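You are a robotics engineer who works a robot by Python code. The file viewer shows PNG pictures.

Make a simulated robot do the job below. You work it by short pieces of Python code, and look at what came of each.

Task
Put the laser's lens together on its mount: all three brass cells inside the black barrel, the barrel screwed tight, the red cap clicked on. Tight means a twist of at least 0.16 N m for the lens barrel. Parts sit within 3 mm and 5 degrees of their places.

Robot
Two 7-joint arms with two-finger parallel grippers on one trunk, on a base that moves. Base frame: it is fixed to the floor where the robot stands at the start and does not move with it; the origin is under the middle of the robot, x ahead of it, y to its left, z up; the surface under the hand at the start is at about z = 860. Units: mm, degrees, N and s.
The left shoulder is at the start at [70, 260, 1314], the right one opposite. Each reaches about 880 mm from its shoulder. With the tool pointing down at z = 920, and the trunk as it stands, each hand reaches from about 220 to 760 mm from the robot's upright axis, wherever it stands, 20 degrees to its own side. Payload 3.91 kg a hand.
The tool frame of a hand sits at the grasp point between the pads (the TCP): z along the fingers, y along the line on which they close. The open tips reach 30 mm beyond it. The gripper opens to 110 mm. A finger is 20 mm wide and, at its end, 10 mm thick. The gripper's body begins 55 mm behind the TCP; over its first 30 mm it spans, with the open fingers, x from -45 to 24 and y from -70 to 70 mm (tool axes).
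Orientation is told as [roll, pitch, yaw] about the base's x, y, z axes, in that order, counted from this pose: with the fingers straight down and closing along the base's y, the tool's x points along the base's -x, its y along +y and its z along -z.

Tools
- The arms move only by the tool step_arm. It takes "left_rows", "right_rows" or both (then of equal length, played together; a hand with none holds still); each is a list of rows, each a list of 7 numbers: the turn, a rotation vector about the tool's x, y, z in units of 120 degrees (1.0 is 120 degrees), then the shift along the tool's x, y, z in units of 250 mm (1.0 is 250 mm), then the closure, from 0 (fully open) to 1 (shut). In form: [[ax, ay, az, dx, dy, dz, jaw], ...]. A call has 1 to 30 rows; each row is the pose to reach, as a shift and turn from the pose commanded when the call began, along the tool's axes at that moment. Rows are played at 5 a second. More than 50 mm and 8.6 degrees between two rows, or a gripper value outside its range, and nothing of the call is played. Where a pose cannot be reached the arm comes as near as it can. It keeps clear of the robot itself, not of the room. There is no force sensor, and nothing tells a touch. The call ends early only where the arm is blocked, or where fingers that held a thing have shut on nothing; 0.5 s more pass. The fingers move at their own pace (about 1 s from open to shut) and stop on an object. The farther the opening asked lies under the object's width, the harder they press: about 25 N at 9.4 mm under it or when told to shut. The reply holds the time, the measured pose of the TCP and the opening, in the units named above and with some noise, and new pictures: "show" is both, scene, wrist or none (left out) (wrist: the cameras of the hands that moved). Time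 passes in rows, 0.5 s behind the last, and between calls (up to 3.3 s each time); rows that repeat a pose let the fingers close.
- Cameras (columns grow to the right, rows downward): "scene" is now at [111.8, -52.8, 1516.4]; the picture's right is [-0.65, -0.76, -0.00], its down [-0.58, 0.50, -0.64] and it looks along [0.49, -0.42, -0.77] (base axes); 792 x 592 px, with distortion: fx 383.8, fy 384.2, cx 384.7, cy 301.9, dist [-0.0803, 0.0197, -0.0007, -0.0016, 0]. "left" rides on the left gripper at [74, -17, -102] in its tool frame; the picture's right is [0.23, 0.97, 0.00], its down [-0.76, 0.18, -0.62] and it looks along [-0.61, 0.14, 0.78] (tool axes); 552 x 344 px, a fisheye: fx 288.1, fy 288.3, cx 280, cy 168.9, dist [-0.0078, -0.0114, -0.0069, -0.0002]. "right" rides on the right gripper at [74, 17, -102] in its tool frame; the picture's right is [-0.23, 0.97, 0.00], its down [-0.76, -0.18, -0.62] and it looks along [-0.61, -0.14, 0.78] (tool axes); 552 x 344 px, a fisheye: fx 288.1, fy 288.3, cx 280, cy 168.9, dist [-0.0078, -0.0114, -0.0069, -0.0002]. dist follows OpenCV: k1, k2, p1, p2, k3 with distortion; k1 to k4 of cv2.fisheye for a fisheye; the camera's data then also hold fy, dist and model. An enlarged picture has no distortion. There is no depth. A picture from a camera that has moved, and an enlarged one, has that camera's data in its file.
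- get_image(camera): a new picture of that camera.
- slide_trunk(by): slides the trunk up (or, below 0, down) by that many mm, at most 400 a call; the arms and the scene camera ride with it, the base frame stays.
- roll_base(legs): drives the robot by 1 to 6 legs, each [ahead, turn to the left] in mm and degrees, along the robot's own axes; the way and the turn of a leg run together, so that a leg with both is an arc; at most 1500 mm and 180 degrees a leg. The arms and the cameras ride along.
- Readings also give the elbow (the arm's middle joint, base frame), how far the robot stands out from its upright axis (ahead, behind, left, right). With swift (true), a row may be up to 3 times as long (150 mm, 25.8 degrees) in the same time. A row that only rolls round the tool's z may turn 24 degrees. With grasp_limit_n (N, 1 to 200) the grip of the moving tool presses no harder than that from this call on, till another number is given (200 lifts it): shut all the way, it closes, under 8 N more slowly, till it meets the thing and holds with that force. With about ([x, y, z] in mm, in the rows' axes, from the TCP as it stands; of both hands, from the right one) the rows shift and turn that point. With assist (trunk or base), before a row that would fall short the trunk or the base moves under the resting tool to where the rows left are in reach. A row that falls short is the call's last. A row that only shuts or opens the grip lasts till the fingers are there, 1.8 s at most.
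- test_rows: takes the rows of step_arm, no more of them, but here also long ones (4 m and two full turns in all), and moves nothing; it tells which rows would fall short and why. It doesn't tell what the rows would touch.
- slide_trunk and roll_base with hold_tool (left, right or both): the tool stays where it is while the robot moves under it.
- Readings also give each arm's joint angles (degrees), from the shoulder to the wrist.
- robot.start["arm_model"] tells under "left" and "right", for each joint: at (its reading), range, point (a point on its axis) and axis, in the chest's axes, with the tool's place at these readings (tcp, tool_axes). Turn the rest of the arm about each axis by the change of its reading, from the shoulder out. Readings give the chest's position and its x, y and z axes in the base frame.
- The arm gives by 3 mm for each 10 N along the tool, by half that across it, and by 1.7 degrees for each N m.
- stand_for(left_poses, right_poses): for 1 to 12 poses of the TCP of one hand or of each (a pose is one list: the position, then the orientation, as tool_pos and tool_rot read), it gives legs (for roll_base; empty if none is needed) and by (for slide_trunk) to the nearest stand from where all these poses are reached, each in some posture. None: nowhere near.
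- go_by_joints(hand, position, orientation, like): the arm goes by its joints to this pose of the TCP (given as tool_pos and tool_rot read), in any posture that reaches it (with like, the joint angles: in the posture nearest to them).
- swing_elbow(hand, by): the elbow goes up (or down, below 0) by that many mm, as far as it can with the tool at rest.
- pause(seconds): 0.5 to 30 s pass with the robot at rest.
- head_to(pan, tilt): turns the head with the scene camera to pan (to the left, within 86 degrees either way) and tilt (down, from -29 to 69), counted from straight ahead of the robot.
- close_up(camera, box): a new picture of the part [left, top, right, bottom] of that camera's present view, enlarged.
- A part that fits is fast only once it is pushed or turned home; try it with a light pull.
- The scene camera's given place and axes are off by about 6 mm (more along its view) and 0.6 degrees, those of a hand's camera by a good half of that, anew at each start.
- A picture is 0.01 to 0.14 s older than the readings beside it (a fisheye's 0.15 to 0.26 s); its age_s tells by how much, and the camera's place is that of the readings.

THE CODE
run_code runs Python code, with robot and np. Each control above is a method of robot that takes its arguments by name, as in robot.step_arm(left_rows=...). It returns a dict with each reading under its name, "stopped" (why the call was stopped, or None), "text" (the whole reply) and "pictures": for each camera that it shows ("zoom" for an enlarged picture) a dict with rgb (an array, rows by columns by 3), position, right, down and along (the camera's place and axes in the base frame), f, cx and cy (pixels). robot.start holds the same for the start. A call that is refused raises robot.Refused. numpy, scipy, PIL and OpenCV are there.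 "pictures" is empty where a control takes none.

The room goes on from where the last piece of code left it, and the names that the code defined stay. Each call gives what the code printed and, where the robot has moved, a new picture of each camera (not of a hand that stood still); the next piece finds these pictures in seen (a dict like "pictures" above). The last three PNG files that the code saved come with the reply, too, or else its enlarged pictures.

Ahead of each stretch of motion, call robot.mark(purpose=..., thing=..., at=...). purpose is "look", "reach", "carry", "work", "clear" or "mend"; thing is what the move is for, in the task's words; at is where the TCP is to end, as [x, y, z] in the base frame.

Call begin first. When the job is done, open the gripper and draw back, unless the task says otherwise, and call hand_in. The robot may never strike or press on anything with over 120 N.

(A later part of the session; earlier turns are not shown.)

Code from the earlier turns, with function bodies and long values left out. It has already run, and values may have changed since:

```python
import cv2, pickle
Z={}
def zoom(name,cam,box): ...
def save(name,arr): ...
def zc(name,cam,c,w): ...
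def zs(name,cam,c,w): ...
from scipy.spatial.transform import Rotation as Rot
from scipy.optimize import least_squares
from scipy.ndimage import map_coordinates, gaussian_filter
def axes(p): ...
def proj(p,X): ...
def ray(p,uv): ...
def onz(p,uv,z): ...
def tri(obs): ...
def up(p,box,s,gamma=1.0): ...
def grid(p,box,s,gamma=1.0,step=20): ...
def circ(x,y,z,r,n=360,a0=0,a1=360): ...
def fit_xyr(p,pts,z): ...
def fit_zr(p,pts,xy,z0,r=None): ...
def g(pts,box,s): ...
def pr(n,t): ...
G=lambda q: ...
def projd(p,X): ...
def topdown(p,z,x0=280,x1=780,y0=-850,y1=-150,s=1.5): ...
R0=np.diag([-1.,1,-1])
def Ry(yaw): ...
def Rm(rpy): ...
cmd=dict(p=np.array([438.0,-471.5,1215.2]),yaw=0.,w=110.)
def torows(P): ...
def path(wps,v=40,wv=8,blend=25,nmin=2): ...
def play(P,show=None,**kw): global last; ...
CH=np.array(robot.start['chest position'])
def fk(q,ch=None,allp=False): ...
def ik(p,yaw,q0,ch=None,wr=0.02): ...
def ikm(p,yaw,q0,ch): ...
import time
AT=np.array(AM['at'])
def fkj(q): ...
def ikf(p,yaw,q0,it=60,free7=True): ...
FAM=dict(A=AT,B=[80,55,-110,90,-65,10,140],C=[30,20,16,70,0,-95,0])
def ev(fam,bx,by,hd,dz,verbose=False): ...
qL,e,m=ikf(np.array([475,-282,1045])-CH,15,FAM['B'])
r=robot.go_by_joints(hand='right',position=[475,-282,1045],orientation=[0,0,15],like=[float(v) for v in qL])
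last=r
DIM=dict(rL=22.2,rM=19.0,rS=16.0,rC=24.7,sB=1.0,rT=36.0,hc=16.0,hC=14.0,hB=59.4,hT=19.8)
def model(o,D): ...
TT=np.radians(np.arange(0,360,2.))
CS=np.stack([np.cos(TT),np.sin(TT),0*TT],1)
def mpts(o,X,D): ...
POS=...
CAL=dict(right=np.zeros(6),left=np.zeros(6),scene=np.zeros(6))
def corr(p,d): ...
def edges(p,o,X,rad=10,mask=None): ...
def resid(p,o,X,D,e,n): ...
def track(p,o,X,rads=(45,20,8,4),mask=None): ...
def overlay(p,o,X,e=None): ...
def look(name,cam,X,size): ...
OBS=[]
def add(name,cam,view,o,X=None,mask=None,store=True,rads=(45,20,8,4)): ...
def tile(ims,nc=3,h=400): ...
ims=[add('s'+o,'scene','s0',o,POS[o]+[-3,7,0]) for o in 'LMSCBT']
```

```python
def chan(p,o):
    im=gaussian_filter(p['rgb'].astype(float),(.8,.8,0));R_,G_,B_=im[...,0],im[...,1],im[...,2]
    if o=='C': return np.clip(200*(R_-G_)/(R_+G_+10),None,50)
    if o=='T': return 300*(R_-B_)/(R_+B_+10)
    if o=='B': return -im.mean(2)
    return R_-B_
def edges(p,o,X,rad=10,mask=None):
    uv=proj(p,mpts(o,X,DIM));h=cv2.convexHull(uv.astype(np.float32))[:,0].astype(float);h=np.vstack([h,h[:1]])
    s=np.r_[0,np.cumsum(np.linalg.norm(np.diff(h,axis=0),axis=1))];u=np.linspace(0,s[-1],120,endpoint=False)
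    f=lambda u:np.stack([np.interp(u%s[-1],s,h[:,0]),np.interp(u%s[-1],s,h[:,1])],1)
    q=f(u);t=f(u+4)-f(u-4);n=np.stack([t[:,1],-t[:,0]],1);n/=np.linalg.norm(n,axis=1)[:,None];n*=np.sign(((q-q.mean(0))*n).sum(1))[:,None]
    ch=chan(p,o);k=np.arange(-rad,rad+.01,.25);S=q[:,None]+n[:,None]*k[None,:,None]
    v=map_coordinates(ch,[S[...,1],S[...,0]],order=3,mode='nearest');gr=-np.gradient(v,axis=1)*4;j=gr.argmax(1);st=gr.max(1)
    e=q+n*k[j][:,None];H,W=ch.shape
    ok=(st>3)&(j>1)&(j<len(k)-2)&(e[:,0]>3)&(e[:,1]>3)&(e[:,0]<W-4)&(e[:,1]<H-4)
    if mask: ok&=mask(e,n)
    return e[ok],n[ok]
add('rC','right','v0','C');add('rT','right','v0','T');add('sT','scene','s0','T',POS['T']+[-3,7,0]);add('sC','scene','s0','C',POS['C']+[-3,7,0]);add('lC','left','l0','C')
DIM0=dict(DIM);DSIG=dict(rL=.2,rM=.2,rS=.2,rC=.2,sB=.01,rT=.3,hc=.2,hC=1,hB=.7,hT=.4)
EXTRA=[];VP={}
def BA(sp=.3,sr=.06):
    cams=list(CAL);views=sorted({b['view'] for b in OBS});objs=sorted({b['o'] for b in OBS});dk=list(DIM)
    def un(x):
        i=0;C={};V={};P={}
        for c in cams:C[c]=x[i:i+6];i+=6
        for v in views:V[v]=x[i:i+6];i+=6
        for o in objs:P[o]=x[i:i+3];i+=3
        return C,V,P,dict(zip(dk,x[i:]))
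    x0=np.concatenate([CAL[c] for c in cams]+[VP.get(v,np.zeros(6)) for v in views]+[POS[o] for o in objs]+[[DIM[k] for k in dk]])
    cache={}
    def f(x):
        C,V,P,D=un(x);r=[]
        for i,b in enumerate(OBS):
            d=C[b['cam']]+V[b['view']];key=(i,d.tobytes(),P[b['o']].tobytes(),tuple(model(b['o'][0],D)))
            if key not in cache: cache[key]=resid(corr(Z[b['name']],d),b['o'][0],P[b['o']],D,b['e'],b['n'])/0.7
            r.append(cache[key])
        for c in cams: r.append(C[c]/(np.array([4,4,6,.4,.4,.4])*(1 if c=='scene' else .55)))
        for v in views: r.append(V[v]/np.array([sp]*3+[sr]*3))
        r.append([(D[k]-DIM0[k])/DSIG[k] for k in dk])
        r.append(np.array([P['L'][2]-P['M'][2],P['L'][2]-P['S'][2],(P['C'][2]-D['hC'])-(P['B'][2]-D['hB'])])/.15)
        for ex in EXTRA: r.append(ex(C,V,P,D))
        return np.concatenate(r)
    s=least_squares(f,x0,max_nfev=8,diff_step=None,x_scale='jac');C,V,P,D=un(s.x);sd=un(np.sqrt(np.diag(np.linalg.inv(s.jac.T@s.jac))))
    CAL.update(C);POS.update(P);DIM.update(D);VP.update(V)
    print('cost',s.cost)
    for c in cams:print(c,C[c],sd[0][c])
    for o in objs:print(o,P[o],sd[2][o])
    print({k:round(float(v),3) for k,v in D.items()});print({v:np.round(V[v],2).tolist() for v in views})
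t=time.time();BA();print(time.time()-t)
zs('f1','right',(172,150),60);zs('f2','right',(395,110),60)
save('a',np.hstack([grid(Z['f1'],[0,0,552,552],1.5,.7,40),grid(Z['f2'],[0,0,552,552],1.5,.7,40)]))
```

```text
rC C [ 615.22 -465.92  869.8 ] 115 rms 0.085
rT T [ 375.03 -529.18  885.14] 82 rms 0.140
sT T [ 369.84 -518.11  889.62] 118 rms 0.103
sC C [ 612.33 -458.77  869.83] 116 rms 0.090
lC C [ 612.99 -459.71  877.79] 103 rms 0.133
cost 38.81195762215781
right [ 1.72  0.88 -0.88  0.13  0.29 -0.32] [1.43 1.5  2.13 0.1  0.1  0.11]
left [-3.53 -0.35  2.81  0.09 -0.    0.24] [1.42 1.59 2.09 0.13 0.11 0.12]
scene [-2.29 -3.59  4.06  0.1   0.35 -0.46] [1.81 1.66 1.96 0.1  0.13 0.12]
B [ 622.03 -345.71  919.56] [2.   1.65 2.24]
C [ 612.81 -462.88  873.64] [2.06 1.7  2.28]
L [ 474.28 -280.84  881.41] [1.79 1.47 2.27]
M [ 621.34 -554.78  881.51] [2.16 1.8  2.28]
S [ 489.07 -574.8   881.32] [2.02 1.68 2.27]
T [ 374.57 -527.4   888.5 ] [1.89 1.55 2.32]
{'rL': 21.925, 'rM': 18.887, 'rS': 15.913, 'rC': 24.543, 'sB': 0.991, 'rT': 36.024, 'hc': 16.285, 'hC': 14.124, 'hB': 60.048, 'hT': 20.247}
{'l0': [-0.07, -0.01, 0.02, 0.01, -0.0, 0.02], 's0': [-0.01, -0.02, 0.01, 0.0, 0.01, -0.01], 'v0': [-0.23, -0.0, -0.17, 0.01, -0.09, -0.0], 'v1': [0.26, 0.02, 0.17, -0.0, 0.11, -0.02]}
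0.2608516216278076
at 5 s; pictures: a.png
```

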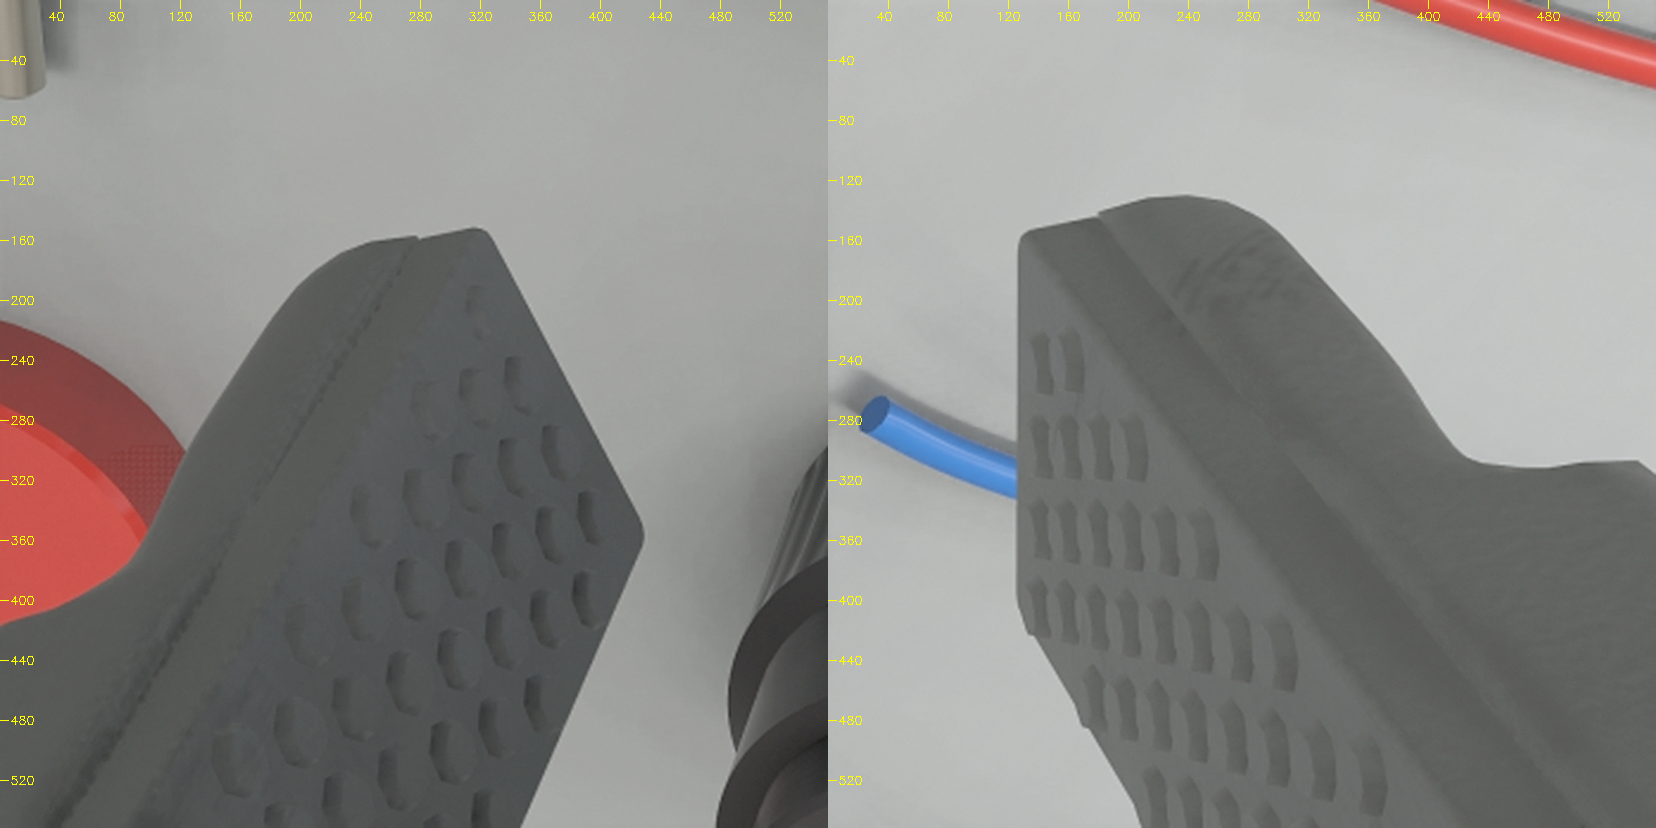

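```python
def tool(r=None):
    r=last if r is None else r
    return np.array(r['right_tool_pos']),Rm(r['right_tool_rot'])
tp,tR=tool()
for nm,rr in (('r0',robot.start),('f1',last)):
    a,b=tool(rr);print('cam in tool',b.T@(Z[nm]['position']-a),np.round(axes(Z[nm])@b,4).tolist())
FC=[('f1',(323.5,150.2),(10,-55,30)),('f1',(430.8,356.8),(-10,-55,30)),('f2',(126.2,154.8),(10,55,30)),('f2',(125.5,407.5),(-10,55,30))]
for d in (np.zeros(6),CAL['right']):
    for nm,uv,X in FC:
        p=corr(Z[nm],d);o=tR.T@(p['position']-tp);dd=tR.T@ray(p,uv);print(X,o+dd*(30-o[2])/dd[2])
```

```text
cam in tool [  72.7   17.7 -100.8] [[-0.227, 0.9739, -0.0009], [-0.7619, -0.1782, -0.6227], [-0.6067, -0.1406, 0.7824]]
cam in tool [  72.31   17.2  -100.76] [[-0.2302, 0.9731, 0.0004], [-0.7638, -0.1805, -0.6198], [-0.603, -0.143, 0.7849]]
(10, -55, 30) [  9.9  -56.37  30.  ]
(-10, -55, 30) [ -9.31 -56.75  30.  ]
(10, 55, 30) [ 8.67 53.33 30.  ]
(-10, 55, 30) [-10.67  53.12  30.  ]
(10, -55, 30) [  8.61 -54.7   30.  ]
(-10, -55, 30) [-10.73 -54.92  30.  ]
(10, 55, 30) [ 8.13 55.9  30.  ]
(-10, 55, 30) [-11.35  55.81  30.  ]
at 5 s; pictures: none, as the robot has not moved
```

```python
pl=robot.start['pictures']['left'];print(R0.T@(pl['position']-np.array(robot.start['left_tool_pos'])),np.round(axes(pl)@R0,4).tolist())
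print(Z['f1']['position'],seen['right']['position'],Z['v1L']['position'],seen['scene']['position'],axes(seen['scene']).tolist())
CT=R0.T@(Z['r0']['position']-np.array(robot.start['right_tool_pos']));CA=axes(Z['r0'])@R0
def toolcam(p):
    R=axes(p).T@CA;u,_,vt=np.linalg.svd(R);R=u@vt;return p['position']-R@CT,R
def rpy(R): return Rot.from_matrix(R@R0).as_euler('xyz',degrees=True)
a,b=toolcam(Z['f1']);print(a,rpy(b))
x,R=fk(last['right_joint angles'],np.array(last['chest position']));print(x,rpy(R))
```

```text
[  73.9  -15.5 -102.4] [[0.2275, 0.9738, 0.0007], [-0.761, 0.1783, -0.6238], [-0.6076, 0.1413, 0.7817]]
[ 400.8 -285.1 1145.9] [ 400.8 -285.1 1145.9] [ 400.8 -285.1 1145.9] [ 112.   -52.5 1515.6] [[-0.6485, -0.7612, 0.0002], [-0.5827, 0.4963, -0.6435], [0.4897, -0.4174, -0.7654]]
[ 475.43 -283.18 1044.98] [ 0.28  0.03 14.81]
[ 477.67 -281.39 1043.76] [ 0.34  0.06 14.87]
at 5 s; pictures: none, as the robot has not moved
```

```python
CT=np.array([72.5,17.35,-100.75])
tp1,tR1=toolcam(Z['f1'])
def exf(C,V,P,D):
    r=[]
    for nm,uv,X in FC:
        p=corr(Z[nm],C['right']);o=tR1.T@(p['position']-tp1);dd=tR1.T@ray(p,uv);q=o+dd*(30-o[2])/dd[2]
        r+=[(q[0]-X[0]*.97)/.7,(q[1]-X[1])/.6]
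    return np.array(r+[(P['B'][2]-D['hB']-860)/1.5])
EXTRA[:]=[exf];BA(.2,.04);print(exf(CAL,VP,POS,DIM))
```

```text
cost 43.85045166378808
right [ 0.59 -0.48 -0.67  0.13  0.23 -0.31] [0.34 0.37 0.71 0.09 0.08 0.08]
left [-5.33 -1.75  3.07  0.13 -0.04  0.28] [0.68 1.13 1.05 0.12 0.09 0.1 ]
scene [-1.03 -3.36  6.02  0.11  0.4  -0.45] [1.39 1.07 1.06 0.08 0.11 0.09]
B [ 620.42 -347.2   919.4 ] [0.79 0.48 0.8 ]
C [ 611.13 -464.06  873.67] [0.84 0.5  0.84]
L [ 473.07 -282.37  881.45] [0.62 0.41 0.83]
M [ 619.57 -555.74  881.56] [0.95 0.56 0.84]
S [ 487.62 -575.61  881.36] [0.83 0.51 0.84]
T [ 373.44 -528.23  888.58] [0.74 0.48 0.95]
{'rL': 21.863, 'rM': 18.836, 'rS': 15.872, 'rC': 24.483, 'sB': 0.989, 'rT': 35.934, 'hc': 16.267, 'hC': 14.099, 'hB': 59.849, 'hT': 20.225}
{'l0': [-0.04, -0.01, 0.01, 0.0, -0.0, 0.01], 's0': [-0.0, -0.01, 0.01, 0.0, 0.0, -0.0], 'v0': [-0.18, 0.01, -0.07, 0.01, -0.07, 0.01], 'v1': [0.22, 0.03, 0.07, -0.01, 0.08, -0.02]}
[-0.1   0.2   0.08 -0.15 -0.34  0.14 -0.36  0.12 -0.3 ]
at 5 s; pictures: none, as the robot has not moved
```

```python
robot.mark(purpose='reach',thing='large brass cell',at=[473.1,-282.3,897])
P=path([[473.1,-282.3,945,15,66],[473.1,-282.3,897,15,62]])
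play(P)
def intool(p,X):
    a,b=toolcam(p);return b.T@(X-a)
def meas(name,o,X,size,cam='right',store=False,mask=None,rads=(45,20,8,4),dz=8):
    look(name,cam,np.array(X)-[0,0,dz],size);p=corr(Z[name],CAL[cam]);X,e,n=track(p,o[0],X,rads,mask)
    if store: OBS.append(dict(name=name,cam=cam,view=store,o=o,e=e,n=n))
    s='%s %s %s n%d rms %.3f'%(name,o,X,len(e),resid(p,o[0],X,DIM,e,n).std())
    if cam=='right': a,b=toolcam(Z[name]);s+=' | in tool %s | tool %s %s'%(intool(Z[name],X),a,rpy(b))
    print(s);return X,overlay(p,o[0],X,e)
X,im=meas('v2L','L',POS['L'],80,store='v2');save('a',im)
```

```text
cmd [ 473.1 -282.3  897.    15.    62. ] | pos [473.8, -281.1, 896.1] rot [-0.2, 0.2, 14.9] w 62.2 | q [88.3, 36.0, -121.5, 103.5, -58.7, -8.5, 140.6] stopped None
v2L L [ 472.7  -281.89  879.91] n104 rms 0.066 | in tool [-0.07  1.82 18.73] | tool [ 473.15 -283.58  898.64] [-0.2   0.22 14.81]
at 7 s; pictures: scene, right, a.png
```

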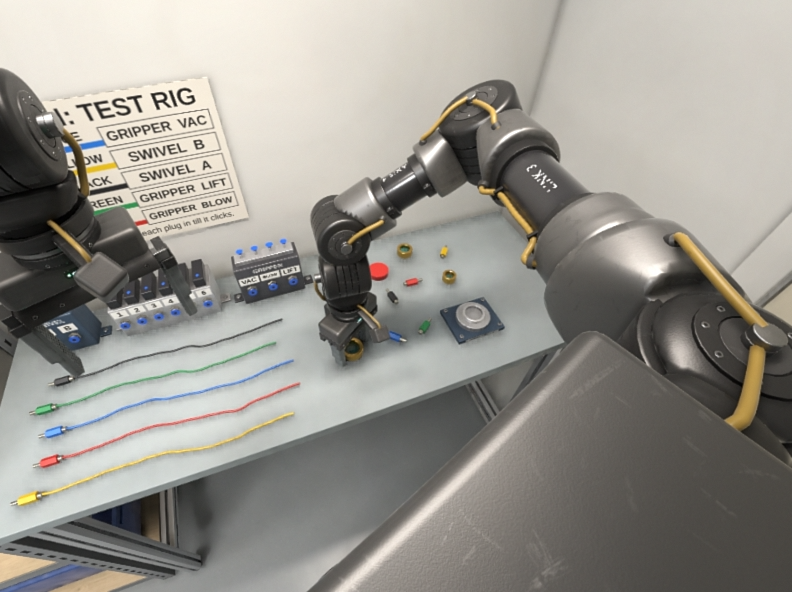

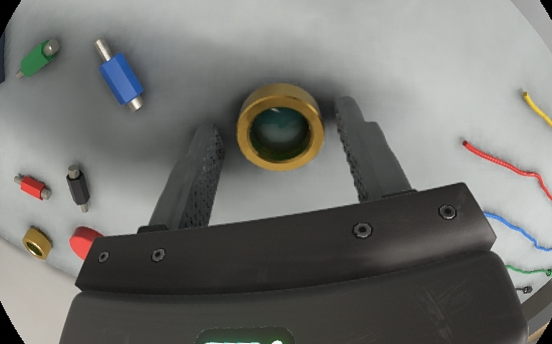

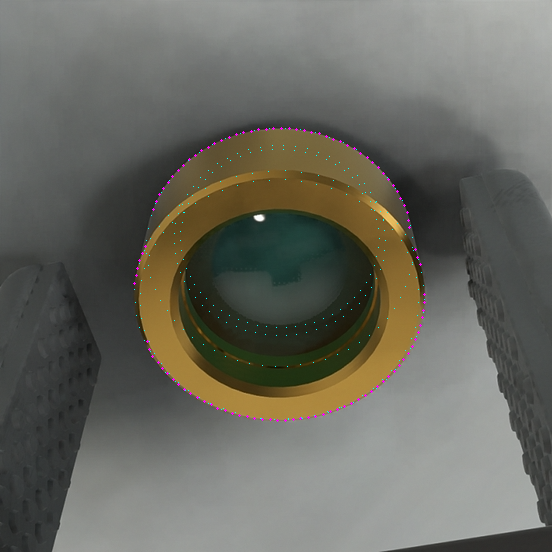

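```python
print(last['text'])
for i in range(2):
    for c in ('left','scene','right'):
        p=robot.get_image(camera=c)['pictures'][c];print(c,p['position'],axes(p).tolist())
x,R=fk(last['right_joint angles'],np.array([0.3,-.5,1314.]));print(x,rpy(R))
x,R=fk([109.1, 38.5, -121.3, 115.2, -66.3, 5.8, 148.9],np.array([0.3,-.5,1314.]));print(x,rpy(R))
```

```text
clock: 6.5
left_tool_pos: [458.0, -2.8, 1215.2]
left_tool_rot: [0.0, 0.0, 0.0]
left_grip_width: 110.0
left_joint angles: [132.7, -2.4, -116.9, 100.8, -53.4, 36.8, -165.0]
left_elbow: [358.3, 215.5, 1560.1]
right_tool_pos: [473.8, -281.1, 896.1]
right_tool_rot: [-0.2, 0.2, 14.9]
right_grip_width: 62.2
right_joint angles: [88.3, 36.0, -121.5, 103.5, -58.7, -8.5, 140.6]
right_elbow: [389.5, -458.9, 1286.2]
right joints allow a turn about the tool's z of: [30.0, -320.0]
trunk travel left (down, up): [-824.0, 116.0]
robot x, y, heading: [0.3, -0.9, 0.0]
stands out: [543.0, 284.0, 324.0, 541.0]
chest position: [-0.0, 0.5, 1313.8]
chest axes: [[1.0, 0.0, -0.0004], [0.0, 1.0, 0.0], [0.0004, 0.0, 1.0]]
head pan, tilt: [-40.4, 49.9]
left [ 384.1  -18.4 1317.6] [[-0.2275, 0.9738, -0.0007], [0.7612, 0.1782, 0.6235], [0.6073, 0.1413, -0.7819]]
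scene [ 112.1  -52.5 1516.2] [[-0.6486, -0.7611, 0.0002], [-0.5827, 0.4964, -0.6435], [0.4897, -0.4175, -0.7655]]
right [ 398.9 -284.9  999.6] [[-0.0296, 0.9995, -0.0034], [0.7838, 0.0253, 0.6205], [0.6203, 0.0157, -0.7842]]
left [ 384.1  -18.4 1317.6] [[-0.2275, 0.9738, -0.0007], [0.7612, 0.1782, 0.6235], [0.6073, 0.1413, -0.7819]]
scene [ 112.1  -52.5 1516.2] [[-0.6486, -0.7611, 0.0002], [-0.5827, 0.4964, -0.6435], [0.4897, -0.4175, -0.7655]]
right [ 398.9 -284.9  999.6] [[-0.0296, 0.9995, -0.0034], [0.7838, 0.0253, 0.6205], [0.6203, 0.0157, -0.7842]]
[ 473.75 -282.88  897.2 ] [-0.14  0.16 14.9 ]
[ 475.37 -282.79 1045.16] [ 0.34  0.06 14.87]
at 7 s; pictures: none, as the robot has not moved
```

```python
a,b=toolcam(Z['v2L']);p=corr(Z['v2L'],CAL['right'])
for uv in [(63,262),(101,358),(460,178)]:
    o=b.T@(p['position']-a);dd=b.T@ray(p,uv);print(o+dd*(30-o[2])/dd[2])
X,im2=meas('v2M','M',POS['M'],70,store='v2')
BA(.8,.03)
save('a',grid(Z['v2L'],[100,100,460,450],3,.7));save('b',im2)
```

```text
[  9.37 -31.26  30.  ]
[ -9.64 -31.62  30.  ]
[ 9.66 31.81 30.  ]
v2M M [ 619.26 -555.95  880.94] n88 rms 0.056 | in tool [ -71.68 -300.61   18.5 ] | tool [ 473.15 -283.58  898.64] [-0.2   0.22 14.81]
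cost 41.73481156483112
right [ 0.3  -0.26 -1.07  0.21  0.31 -0.24] [0.37 0.37 0.72 0.09 0.09 0.1 ]
left [-3.14 -1.28  2.4   0.12 -0.06  0.31] [1.06 1.31 1.31 0.12 0.09 0.11]
scene [-1.67 -2.89  3.22  0.07  0.44 -0.44] [1.61 1.34 1.56 0.08 0.11 0.11]
B [ 620.64 -346.69  918.62] [0.87 0.67 0.84]
C [ 611.26 -464.03  872.63] [0.91 0.71 0.88]
L [ 472.81 -281.54  880.45] [0.72 0.57 0.86]
M [ 619.63 -555.99  880.57] [1.01 0.81 0.86]
S [ 487.25 -575.99  880.36] [0.91 0.77 0.86]
T [ 372.74 -528.56  887.38] [0.84 0.72 0.98]
{'rL': 21.946, 'rM': 18.894, 'rS': 15.934, 'rC': 24.571, 'sB': 0.992, 'rT': 36.079, 'hc': 16.297, 'hC': 14.136, 'hB': 60.118, 'hT': 20.282}
{'l0': [-0.42, -0.17, 0.14, 0.0, -0.0, 0.01], 's0': [-0.07, -0.12, 0.06, 0.0, 0.0, -0.0], 'v0': [-1.2, 0.14, -0.39, 0.0, -0.03, 0.02], 'v1': [1.18, -0.06, -0.01, -0.0, 0.02, -0.03], 'v2': [0.39, 0.4, -0.01, 0.0, 0.01, 0.01]}
at 7 s; pictures: a.png, b.png
```

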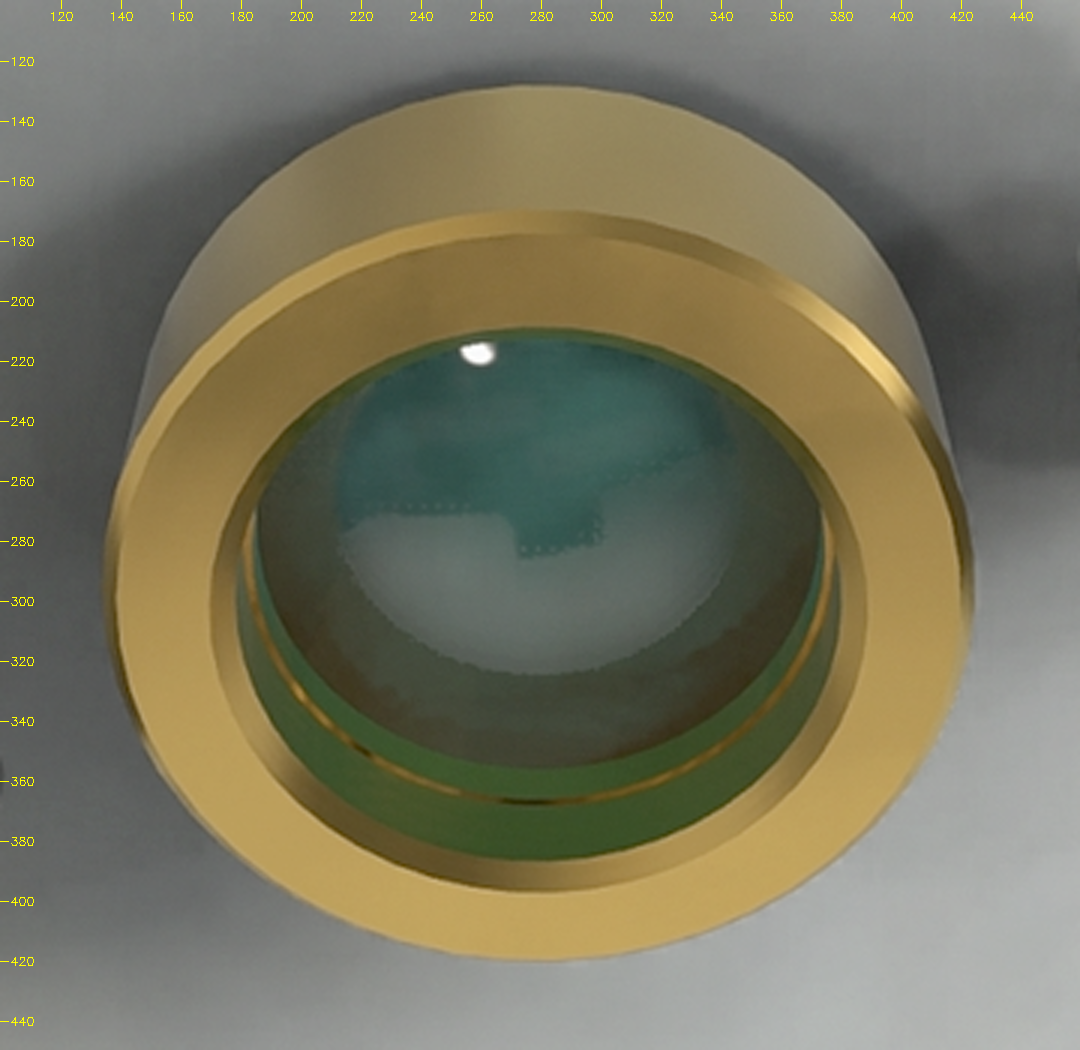

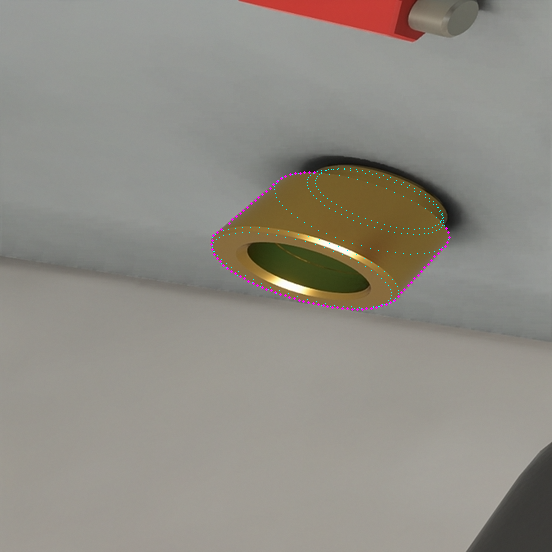

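```python
d=Ry(15)@np.array([0,1.5,1.5]);q=cmd['p']+d
robot.mark(purpose='reach',thing='large brass cell',at=q.tolist())
play([[*q,15,54],[*q,15,0]],grasp_limit_n=18)
X,im=meas('v3L','L',POS['L'],80);save('a',im)
print(robot.test_rows(right_rows=torows(path([[q[0],q[1],965,10,0],[372.7,-528.5,975,-19,0],[372.7,-528.5,920,-19,0]])))['text'])
```

```text
cmd [ 472.71 -280.85  895.5    15.      0.  ] | pos [473.0, -280.8, 895.8] rot [-0.1, 0.2, 14.9] w 43.1 | q [88.0, 35.8, -121.4, 103.5, -58.6, -8.6, 140.7] stopped None
v3L L [ 471.42 -281.51  880.16] n103 rms 0.079 | in tool [ 0.28 -0.26 15.47] | tool [ 471.69 -281.17  895.63] [-0.03  0.26 14.93]
every row is in reach
at 8 s; pictures: scene, right, a.png
```

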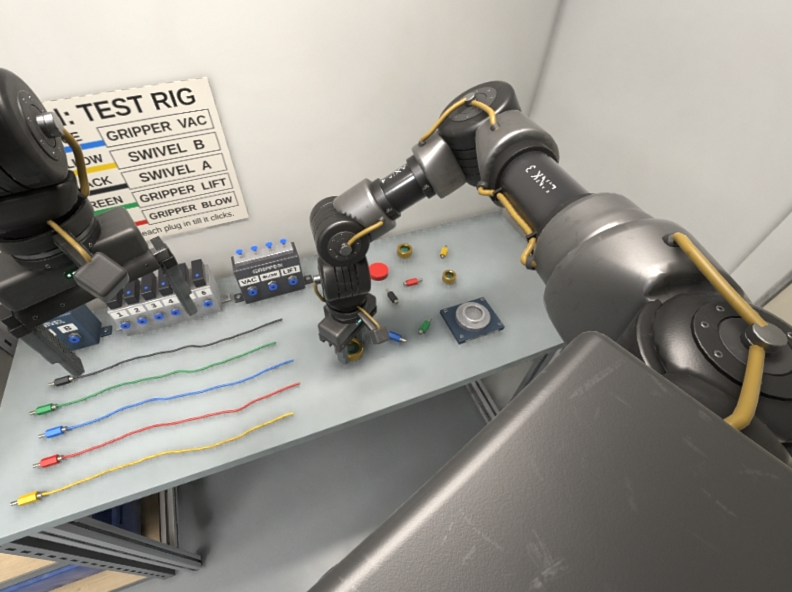

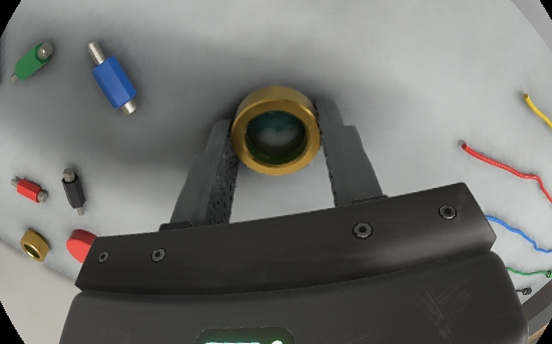

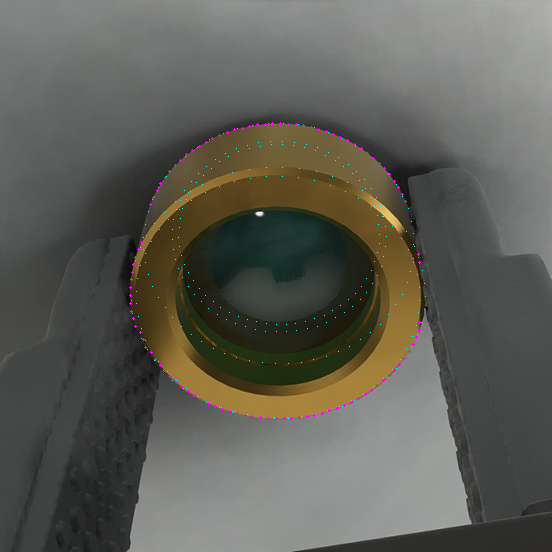

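```python
robot.mark(purpose='carry',thing='large brass cell',at=[373,-528.5,919])
q=cmd['p']
play(path([[q[0],q[1],958,15,0],[373,-528.5,965,-19,0],[373,-528.5,945,-19,0]],blend=35))
def held(v):
    p=robot.get_image(camera='right')['pictures']['right'];a,b=toolcam(p);return a+b@np.array(v)
XL,im=meas('v4L','L',held([.3,-.3,15.5]),80)
XT,im2=meas('v4T','T',POS['T'],120,rads=(20,8,4))
look('s4','scene',POS['T']+[0,0,25],130)
save('a',np.hstack([im,im2]));save('b',Z['s4']['rgb'])
```

```text
cmd [ 373.  -528.5  945.   -19.     0. ] | pos [371.8, -528.2, 945.2] rot [-0.1, -0.1, -18.9] w 43.1 | q [97.1, 76.8, -122.2, 108.5, -65.5, -6.4, 138.8] stopped None
v4L L [ 370.54 -529.6   930.84] n100 rms 0.082 | in tool [ 0.25 -0.23 15.24] | tool [ 370.82 -529.43  946.08] [ -0.08  -0.16 -19.01]
v4T T [ 370.54 -528.61  901.55] n54 rms 0.118 | in tool [ 0.66  0.74 44.53] | tool [ 370.82 -529.43  946.08] [ -0.08  -0.16 -19.01]
at 11 s; pictures: scene, right, a.png, b.png
```

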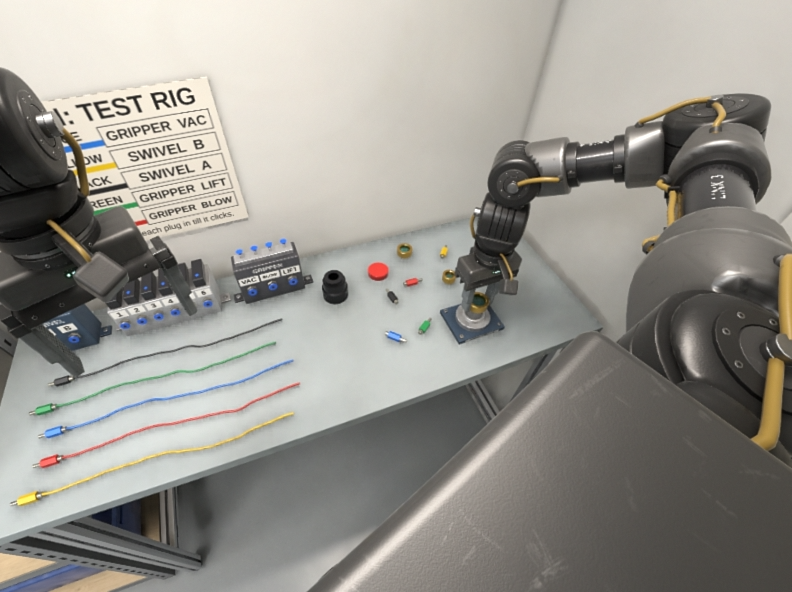

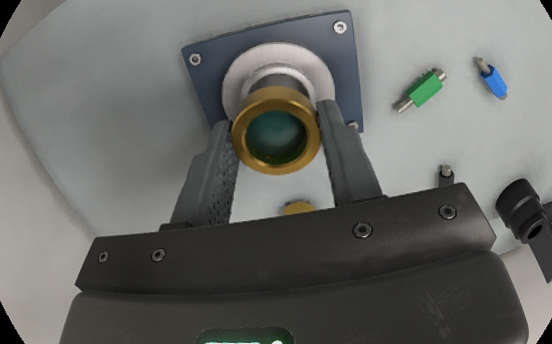

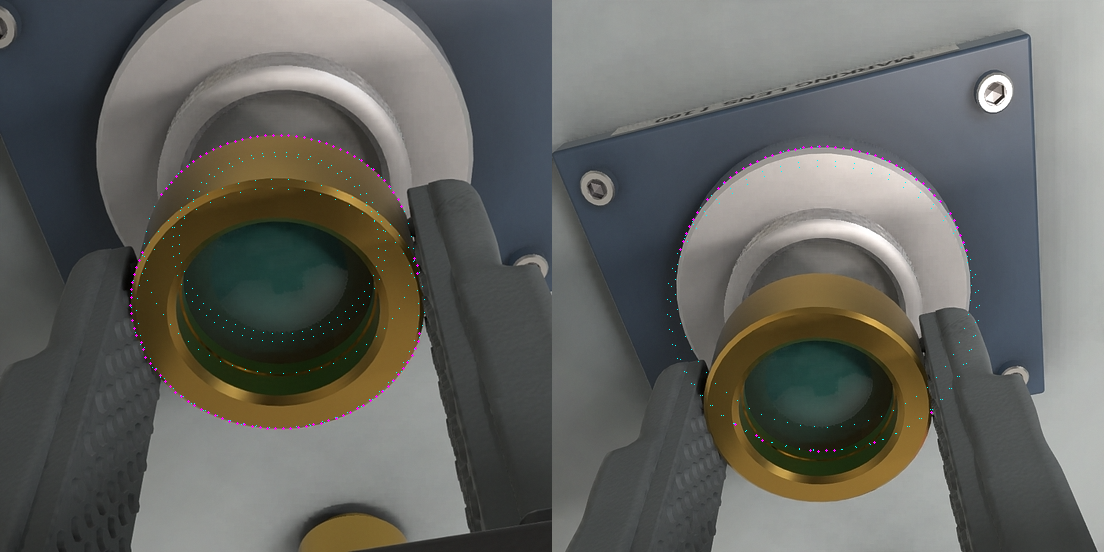

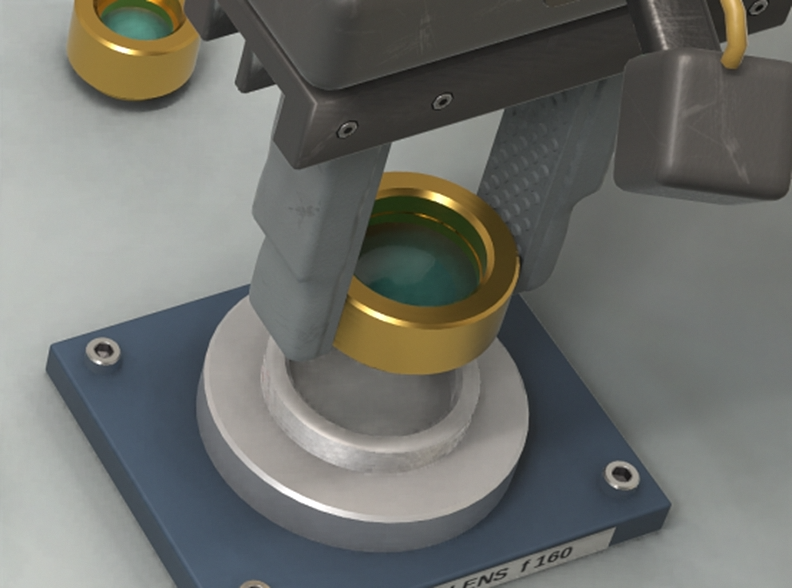

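```python
def track(p,o,X,rads=(45,20,8,4),mask=None,wz=.25):
    X=np.array(X,float);X0=X.copy();d=X-p['position'];d/=np.linalg.norm(d)
    for i,rad in enumerate(rads):
        e,n=edges(p,o,X,rad,mask)
        s=least_squares(lambda x:np.r_[resid(p,o,x,DIM,e,n),[(x-X0)@d*.05]*10],X,loss='soft_l1',f_scale=.1)
        s=least_squares(lambda x:np.r_[resid(p,o,x,DIM,e,n),(x-X0)@d*.003],s.x,loss='cauchy',f_scale=.1) if rad<15 else s
        X=s.x
    ok=np.abs(resid(p,o,X,DIM,e,n))<.3
    return X,e[ok],n[ok]
def fit(name,cam,o,X,mask=None,rads=(20,10,6,4)):
    p=corr(Z[name],CAL[cam]);X,e,n=track(p,o,X,rads,mask)
    print(name,o,X,'n',len(e),'rms %.3f'%resid(p,o,X,DIM,e,n).std(),('tool',intool(Z[name],X)) if cam=='right' else '')
    return dict(p=p,o=o,X=X,e=e,n=n,im=overlay(p,o,X,e),name=name,cam=cam)
def atz(F,z):
    s=least_squares(lambda x:resid(F['p'],F['o'],np.r_[x,z],DIM,F['e'],F['n']),F['X'][:2]);return s.x
a1=fit('v4T','right','T',POS['T'],lambda e,n:e[:,1]<340-(e[:,0]-130)*.13)
a2=fit('v4L','right','L',XL)
b1=fit('s4','scene','T',POS['T'],lambda e,n:e[:,1]>np.where(e[:,0]<300,320,360))
b2=fit('s4','scene','L',XL,lambda e,n:e[:,0]>np.where(e[:,1]<300,392,342))
for z in (886.5,887.5,888.5): print(z,'T hand',atz(a1,z),'scene',atz(b1,z))
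for z in (929,930,931): print(z,'L hand',atz(a2,z),'scene',atz(b2,z))
save('a',tile([f['im'] for f in (a1,a2,b1,b2)],2,500))
```

```text
v4T T [ 370.53 -528.62  901.55] n 45 rms 0.081 ('tool', array([ 0.66,  0.73, 44.52]))
v4L L [ 370.54 -529.6   930.84] n 96 rms 0.055 ('tool', array([ 0.26, -0.23, 15.24]))
s4 T [ 371.14 -526.06  890.63] n 75 rms 0.068 
s4 L [ 370.21 -526.36  932.15] n 73 rms 0.083 
886.5 T hand [ 373.04 -530.18] scene [ 372.62 -528.87]
887.5 T hand [ 372.87 -530.08] scene [ 372.26 -528.19]
888.5 T hand [ 372.71 -529.97] scene [ 371.9  -527.51]
929 L hand [ 371.36 -530.21] scene [ 371.42 -528.96]
930 L hand [ 370.91 -529.88] scene [ 371.03 -528.14]
931 L hand [ 370.46 -529.55] scene [ 370.64 -527.32]
at 11 s; pictures: a.png
```

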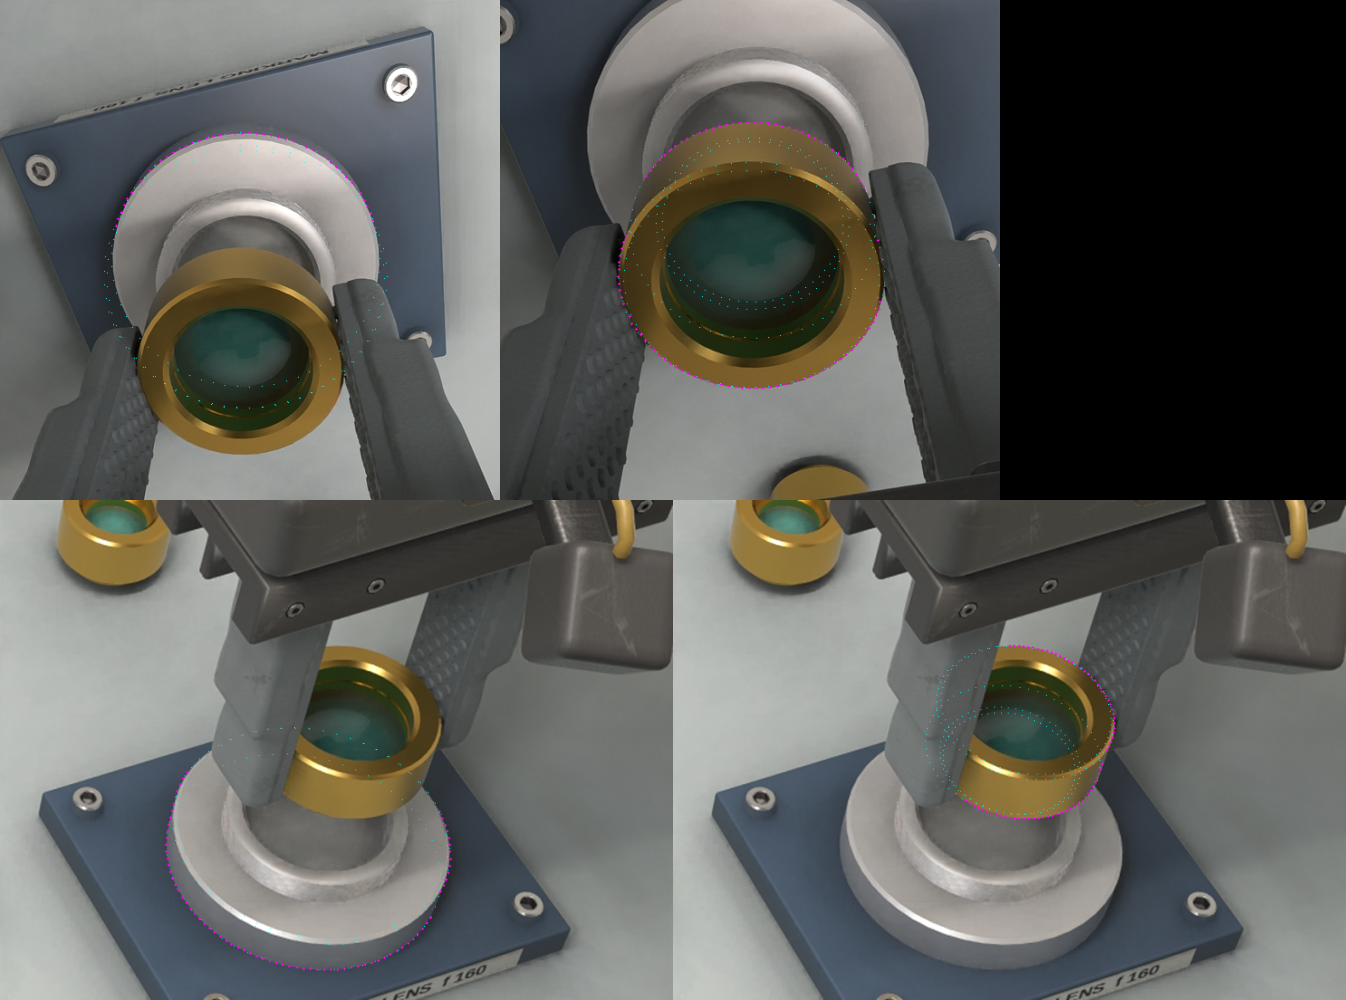

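```python
_model=model;_chan=chan
def model(o,D):
    if o=='D': return [(-8.3,D['rT']-.8),(-9.1,D['rT'])]
    if o in 'LMS':
        r=D['r'+o];s=dict(L=17.7,M=15,S=12)[o];return [(0,r-.9),(-.9,r),(-D['hc'],r),(-20.6,s),(-21.6,s-1)]
    return _model(o,D)
def chan(p,o):
    if o=='D': return gaussian_filter(p['rgb'][...,0].astype(float),.8)
    return _chan(p,o)
a1=fit('v4T','right','D',POS['T'],lambda e,n:e[:,1]<340-(e[:,0]-130)*.13)
b1=fit('s4','scene','D',POS['T'],lambda e,n:e[:,1]>np.where(e[:,0]<300,320,360))
for z in (886.5,887.5,888.5): print(z,'T hand',atz(a1,z),'scene',atz(b1,z))
save('a',tile([f['im'] for f in (a1,b1)],2,600))
```

```text
v4T D [ 370.91 -528.8   889.13] n 70 rms 0.037 ('tool', array([ 0.29,  0.7 , 56.95]))
s4 D [ 372.28 -528.26  887.4 ] n 75 rms 0.061 
886.5 T hand [ 371.28 -529.14] scene [ 372.61 -528.88]
887.5 T hand [ 371.14 -529.01] scene [ 372.25 -528.19]
888.5 T hand [ 371.   -528.88] scene [ 371.89 -527.49]
at 11 s; pictures: a.png
```

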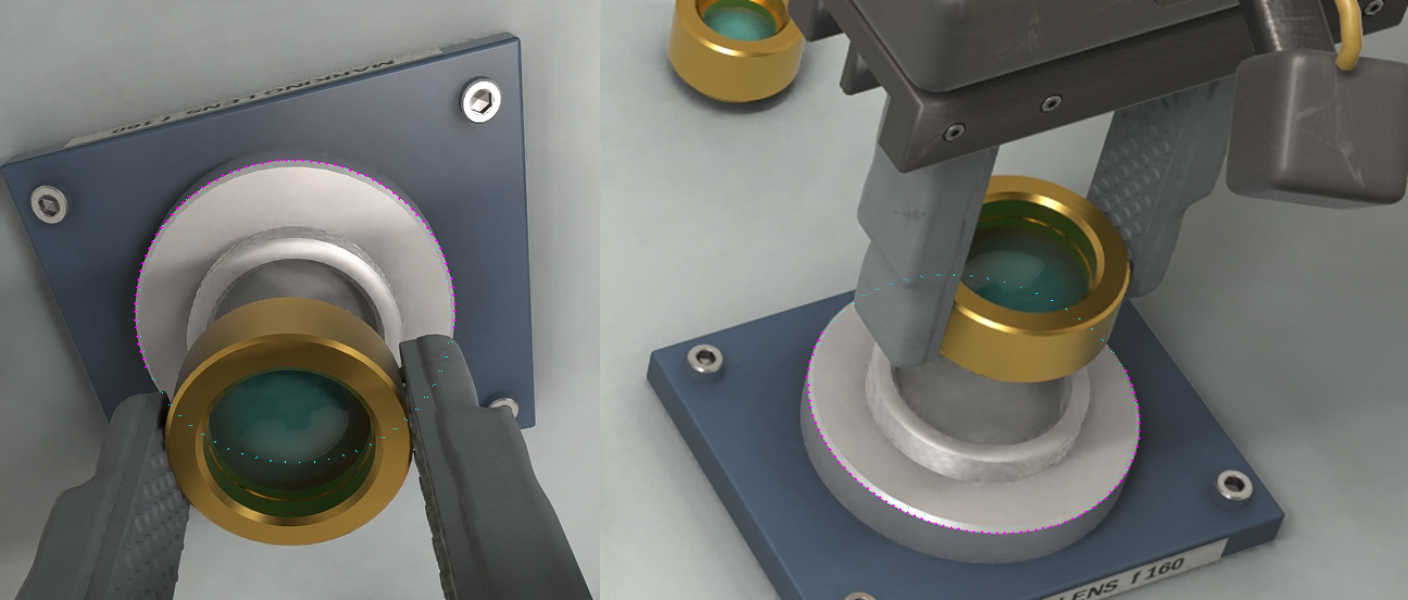

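```python
def hullmask(p,shapes,pad=6):
    H,W=p['rgb'].shape[:2];m=np.zeros((H,W),np.uint8)
    for S in shapes:
        S=S[(S-p['position'])@p['along']>5]
        if len(S)>2: cv2.fillConvexPoly(m,cv2.convexHull(np.clip(proj(p,S),-20000,20000).astype(np.int32)),1)
    m=cv2.dilate(m,np.ones((2*pad+1,2*pad+1),np.uint8))
    return lambda e,n:m[np.clip(e[:,1].astype(int),0,H-1),np.clip(e[:,0].astype(int),0,W-1)]==0
def boxp(a,b,xs,ys,zs_): return np.array([a+b@np.array([x,y,z]) for x in xs for y in ys for z in zs_])
def fingers(scene=False):
    a,b=toolcam(robot.get_image(camera='right')['pictures']['right']);w=last['right_grip_width']/2
    S=[boxp(a,b,(-10,10),(s*w,s*(w+10)),(-40,30)) for s in (1,-1)]+[boxp(a,b,(-10,10),(s*w,s*(w+15)),(-40,8)) for s in (1,-1)]
    if scene: S+=[boxp(a,b,(-45,24),(-70,70),(-85,-55)),boxp(a,b,(55,95),(-5,40),(-135,-98))]
    return S
def rel(tag,oh,vh,ot,Xt,sh=80,st=120,ss=130):
    Xh=held(vh);look(tag+'h','right',Xh-[0,0,30 if oh=='B' else 8],sh);look(tag+'t','right',Xt-[0,0,8],st);look(tag+'s','scene',(Xh+Xt)/2-[0,0,8],ss)
    fg=fingers();fs=fingers(True);ph,pt,ps=corr(Z[tag+'h'],CAL['right']),corr(Z[tag+'t'],CAL['right']),corr(Z[tag+'s'],CAL['scene'])
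    a2=fit(tag+'h','right',oh,Xh,hullmask(ph,fg,2));H=[mpts(oh,a2['X'],DIM)]
    a1=fit(tag+'t','right',ot,Xt,hullmask(pt,fg+H+STACK,5))
    b2=fit(tag+'s','scene',oh,a2['X'],hullmask(ps,fs,6))
    b1=fit(tag+'s','scene',ot,Xt,hullmask(ps,fs+H+STACK,8))
    dz=a2['X'][2]-a1['X'][2];zt=a1['X'][2]
    for k in (-1,0,1):
        print('dz %.1f target-held: hand'%(dz+k),atz(a1,zt-k)-atz(a2,zt+dz),'scene',atz(b1,Xt[2])-atz(b2,Xt[2]+dz+k))
    save('a',tile([f['im'] for f in (a1,a2,b1,b2)],2,480));return a1,a2,b1,b2
STACK=[]
play(path([[373.7,-527.85,928,-19,0]],v=15))
F=rel('v5','L',[.3,-.2,15.3],'D',POS['T'])
```

```text
cmd [ 373.7  -527.85  928.    -19.      0.  ] | pos [372.0, -526.9, 927.9] rot [-0.1, -0.1, -18.9] w 43.1 | q [94.2, 75.7, -122.6, 107.0, -62.2, -7.2, 138.2] stopped None
v5h L [ 371.41 -527.32  913.6 ] n 83 rms 0.046 ('tool', array([ 0.28, -0.22, 15.15]))
v5t D [ 371.59 -527.55  889.  ] n 65 rms 0.040 ('tool', array([ 0.12, -0.29, 39.76]))
v5s L [ 371.32 -525.96  914.62] n 43 rms 0.048 
v5s D [ 372.69 -528.45  887.25] n 79 rms 0.058 
dz 23.6 target-held: hand [ 0.02 -0.08] scene [-0.03  0.5 ]
dz 24.6 target-held: hand [ 0.17 -0.24] scene [ 0.35 -0.29]
dz 25.6 target-held: hand [ 0.33 -0.4 ] scene [ 0.72 -1.08]
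at 12 s; pictures: scene, right, a.png
```

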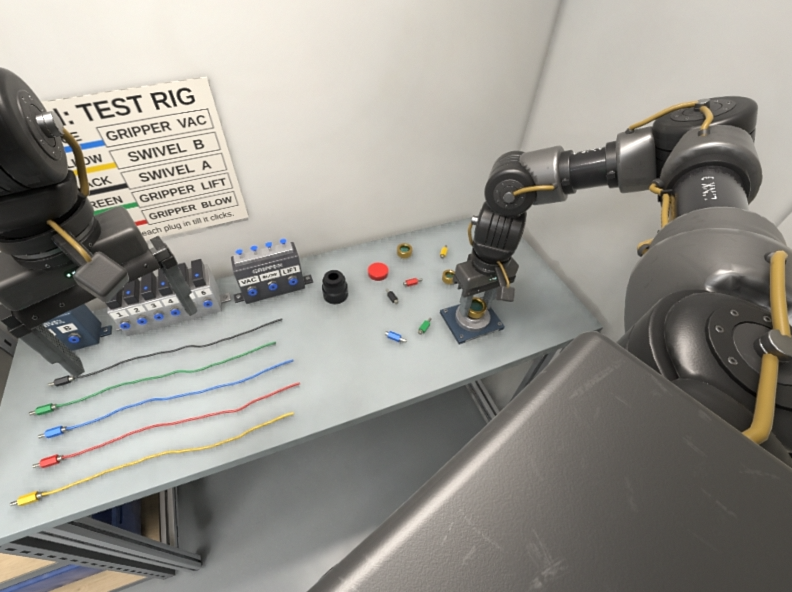

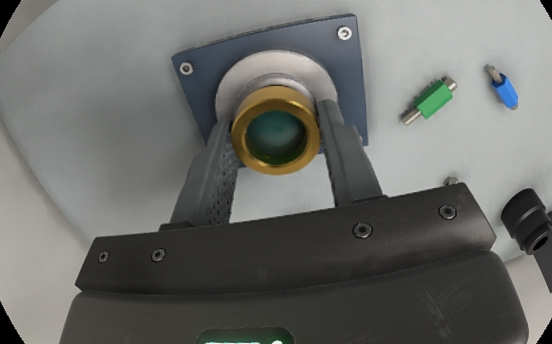

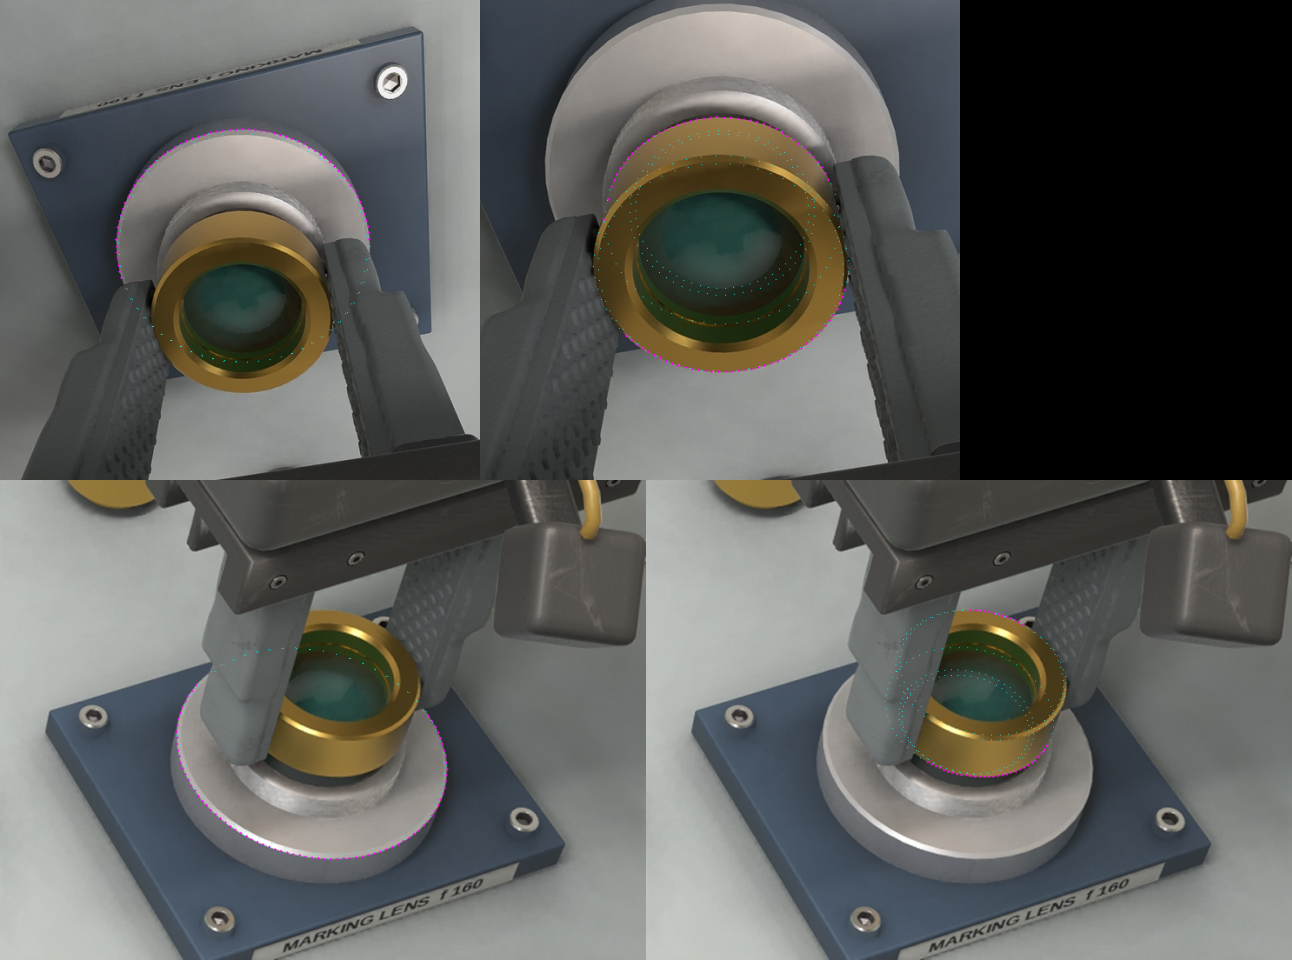

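```python
play(path([[373.9,-528.1,917.8,-19,0]],v=5))
F=rel('v6','L',[.3,-.2,15.3],'D',POS['T'])
print(robot.test_rows(right_rows=torows(path([[373.9,-528.1,965,-19,60],[619.6,-556,965,-19,60],[619.6,-556,895,-19,58]])))['text'])
```

```text
cmd [ 373.9 -528.1  917.8  -19.     0. ] | pos [373.5, -528.5, 920.0] rot [0.0, -0.1, -18.9] w 43.1 | q [92.8, 75.2, -122.8, 105.9, -60.7, -7.3, 137.6] stopped None
v6h L [ 370.9  -527.9   905.64] n 84 rms 0.046 ('tool', array([ 0.23, -0.19, 15.19]))
v6t D [ 370.71 -527.98  888.64] n 63 rms 0.043 ('tool', array([ 0.45, -0.32, 32.2 ]))
v6s L [ 371.74 -526.35  906.79] n 46 rms 0.070 
v6s D [ 372.41 -528.23  887.62] n 74 rms 0.049 
dz 16.0 target-held: hand [-0.36  0.07] scene [-0.55  0.59]
dz 17.0 target-held: hand [-0.19 -0.08] scene [-0.18 -0.19]
dz 18.0 target-held: hand [-0.02 -0.23] scene [ 0.2  -0.98]
every row is in reach
at 13 s; pictures: scene, right, a.png
```

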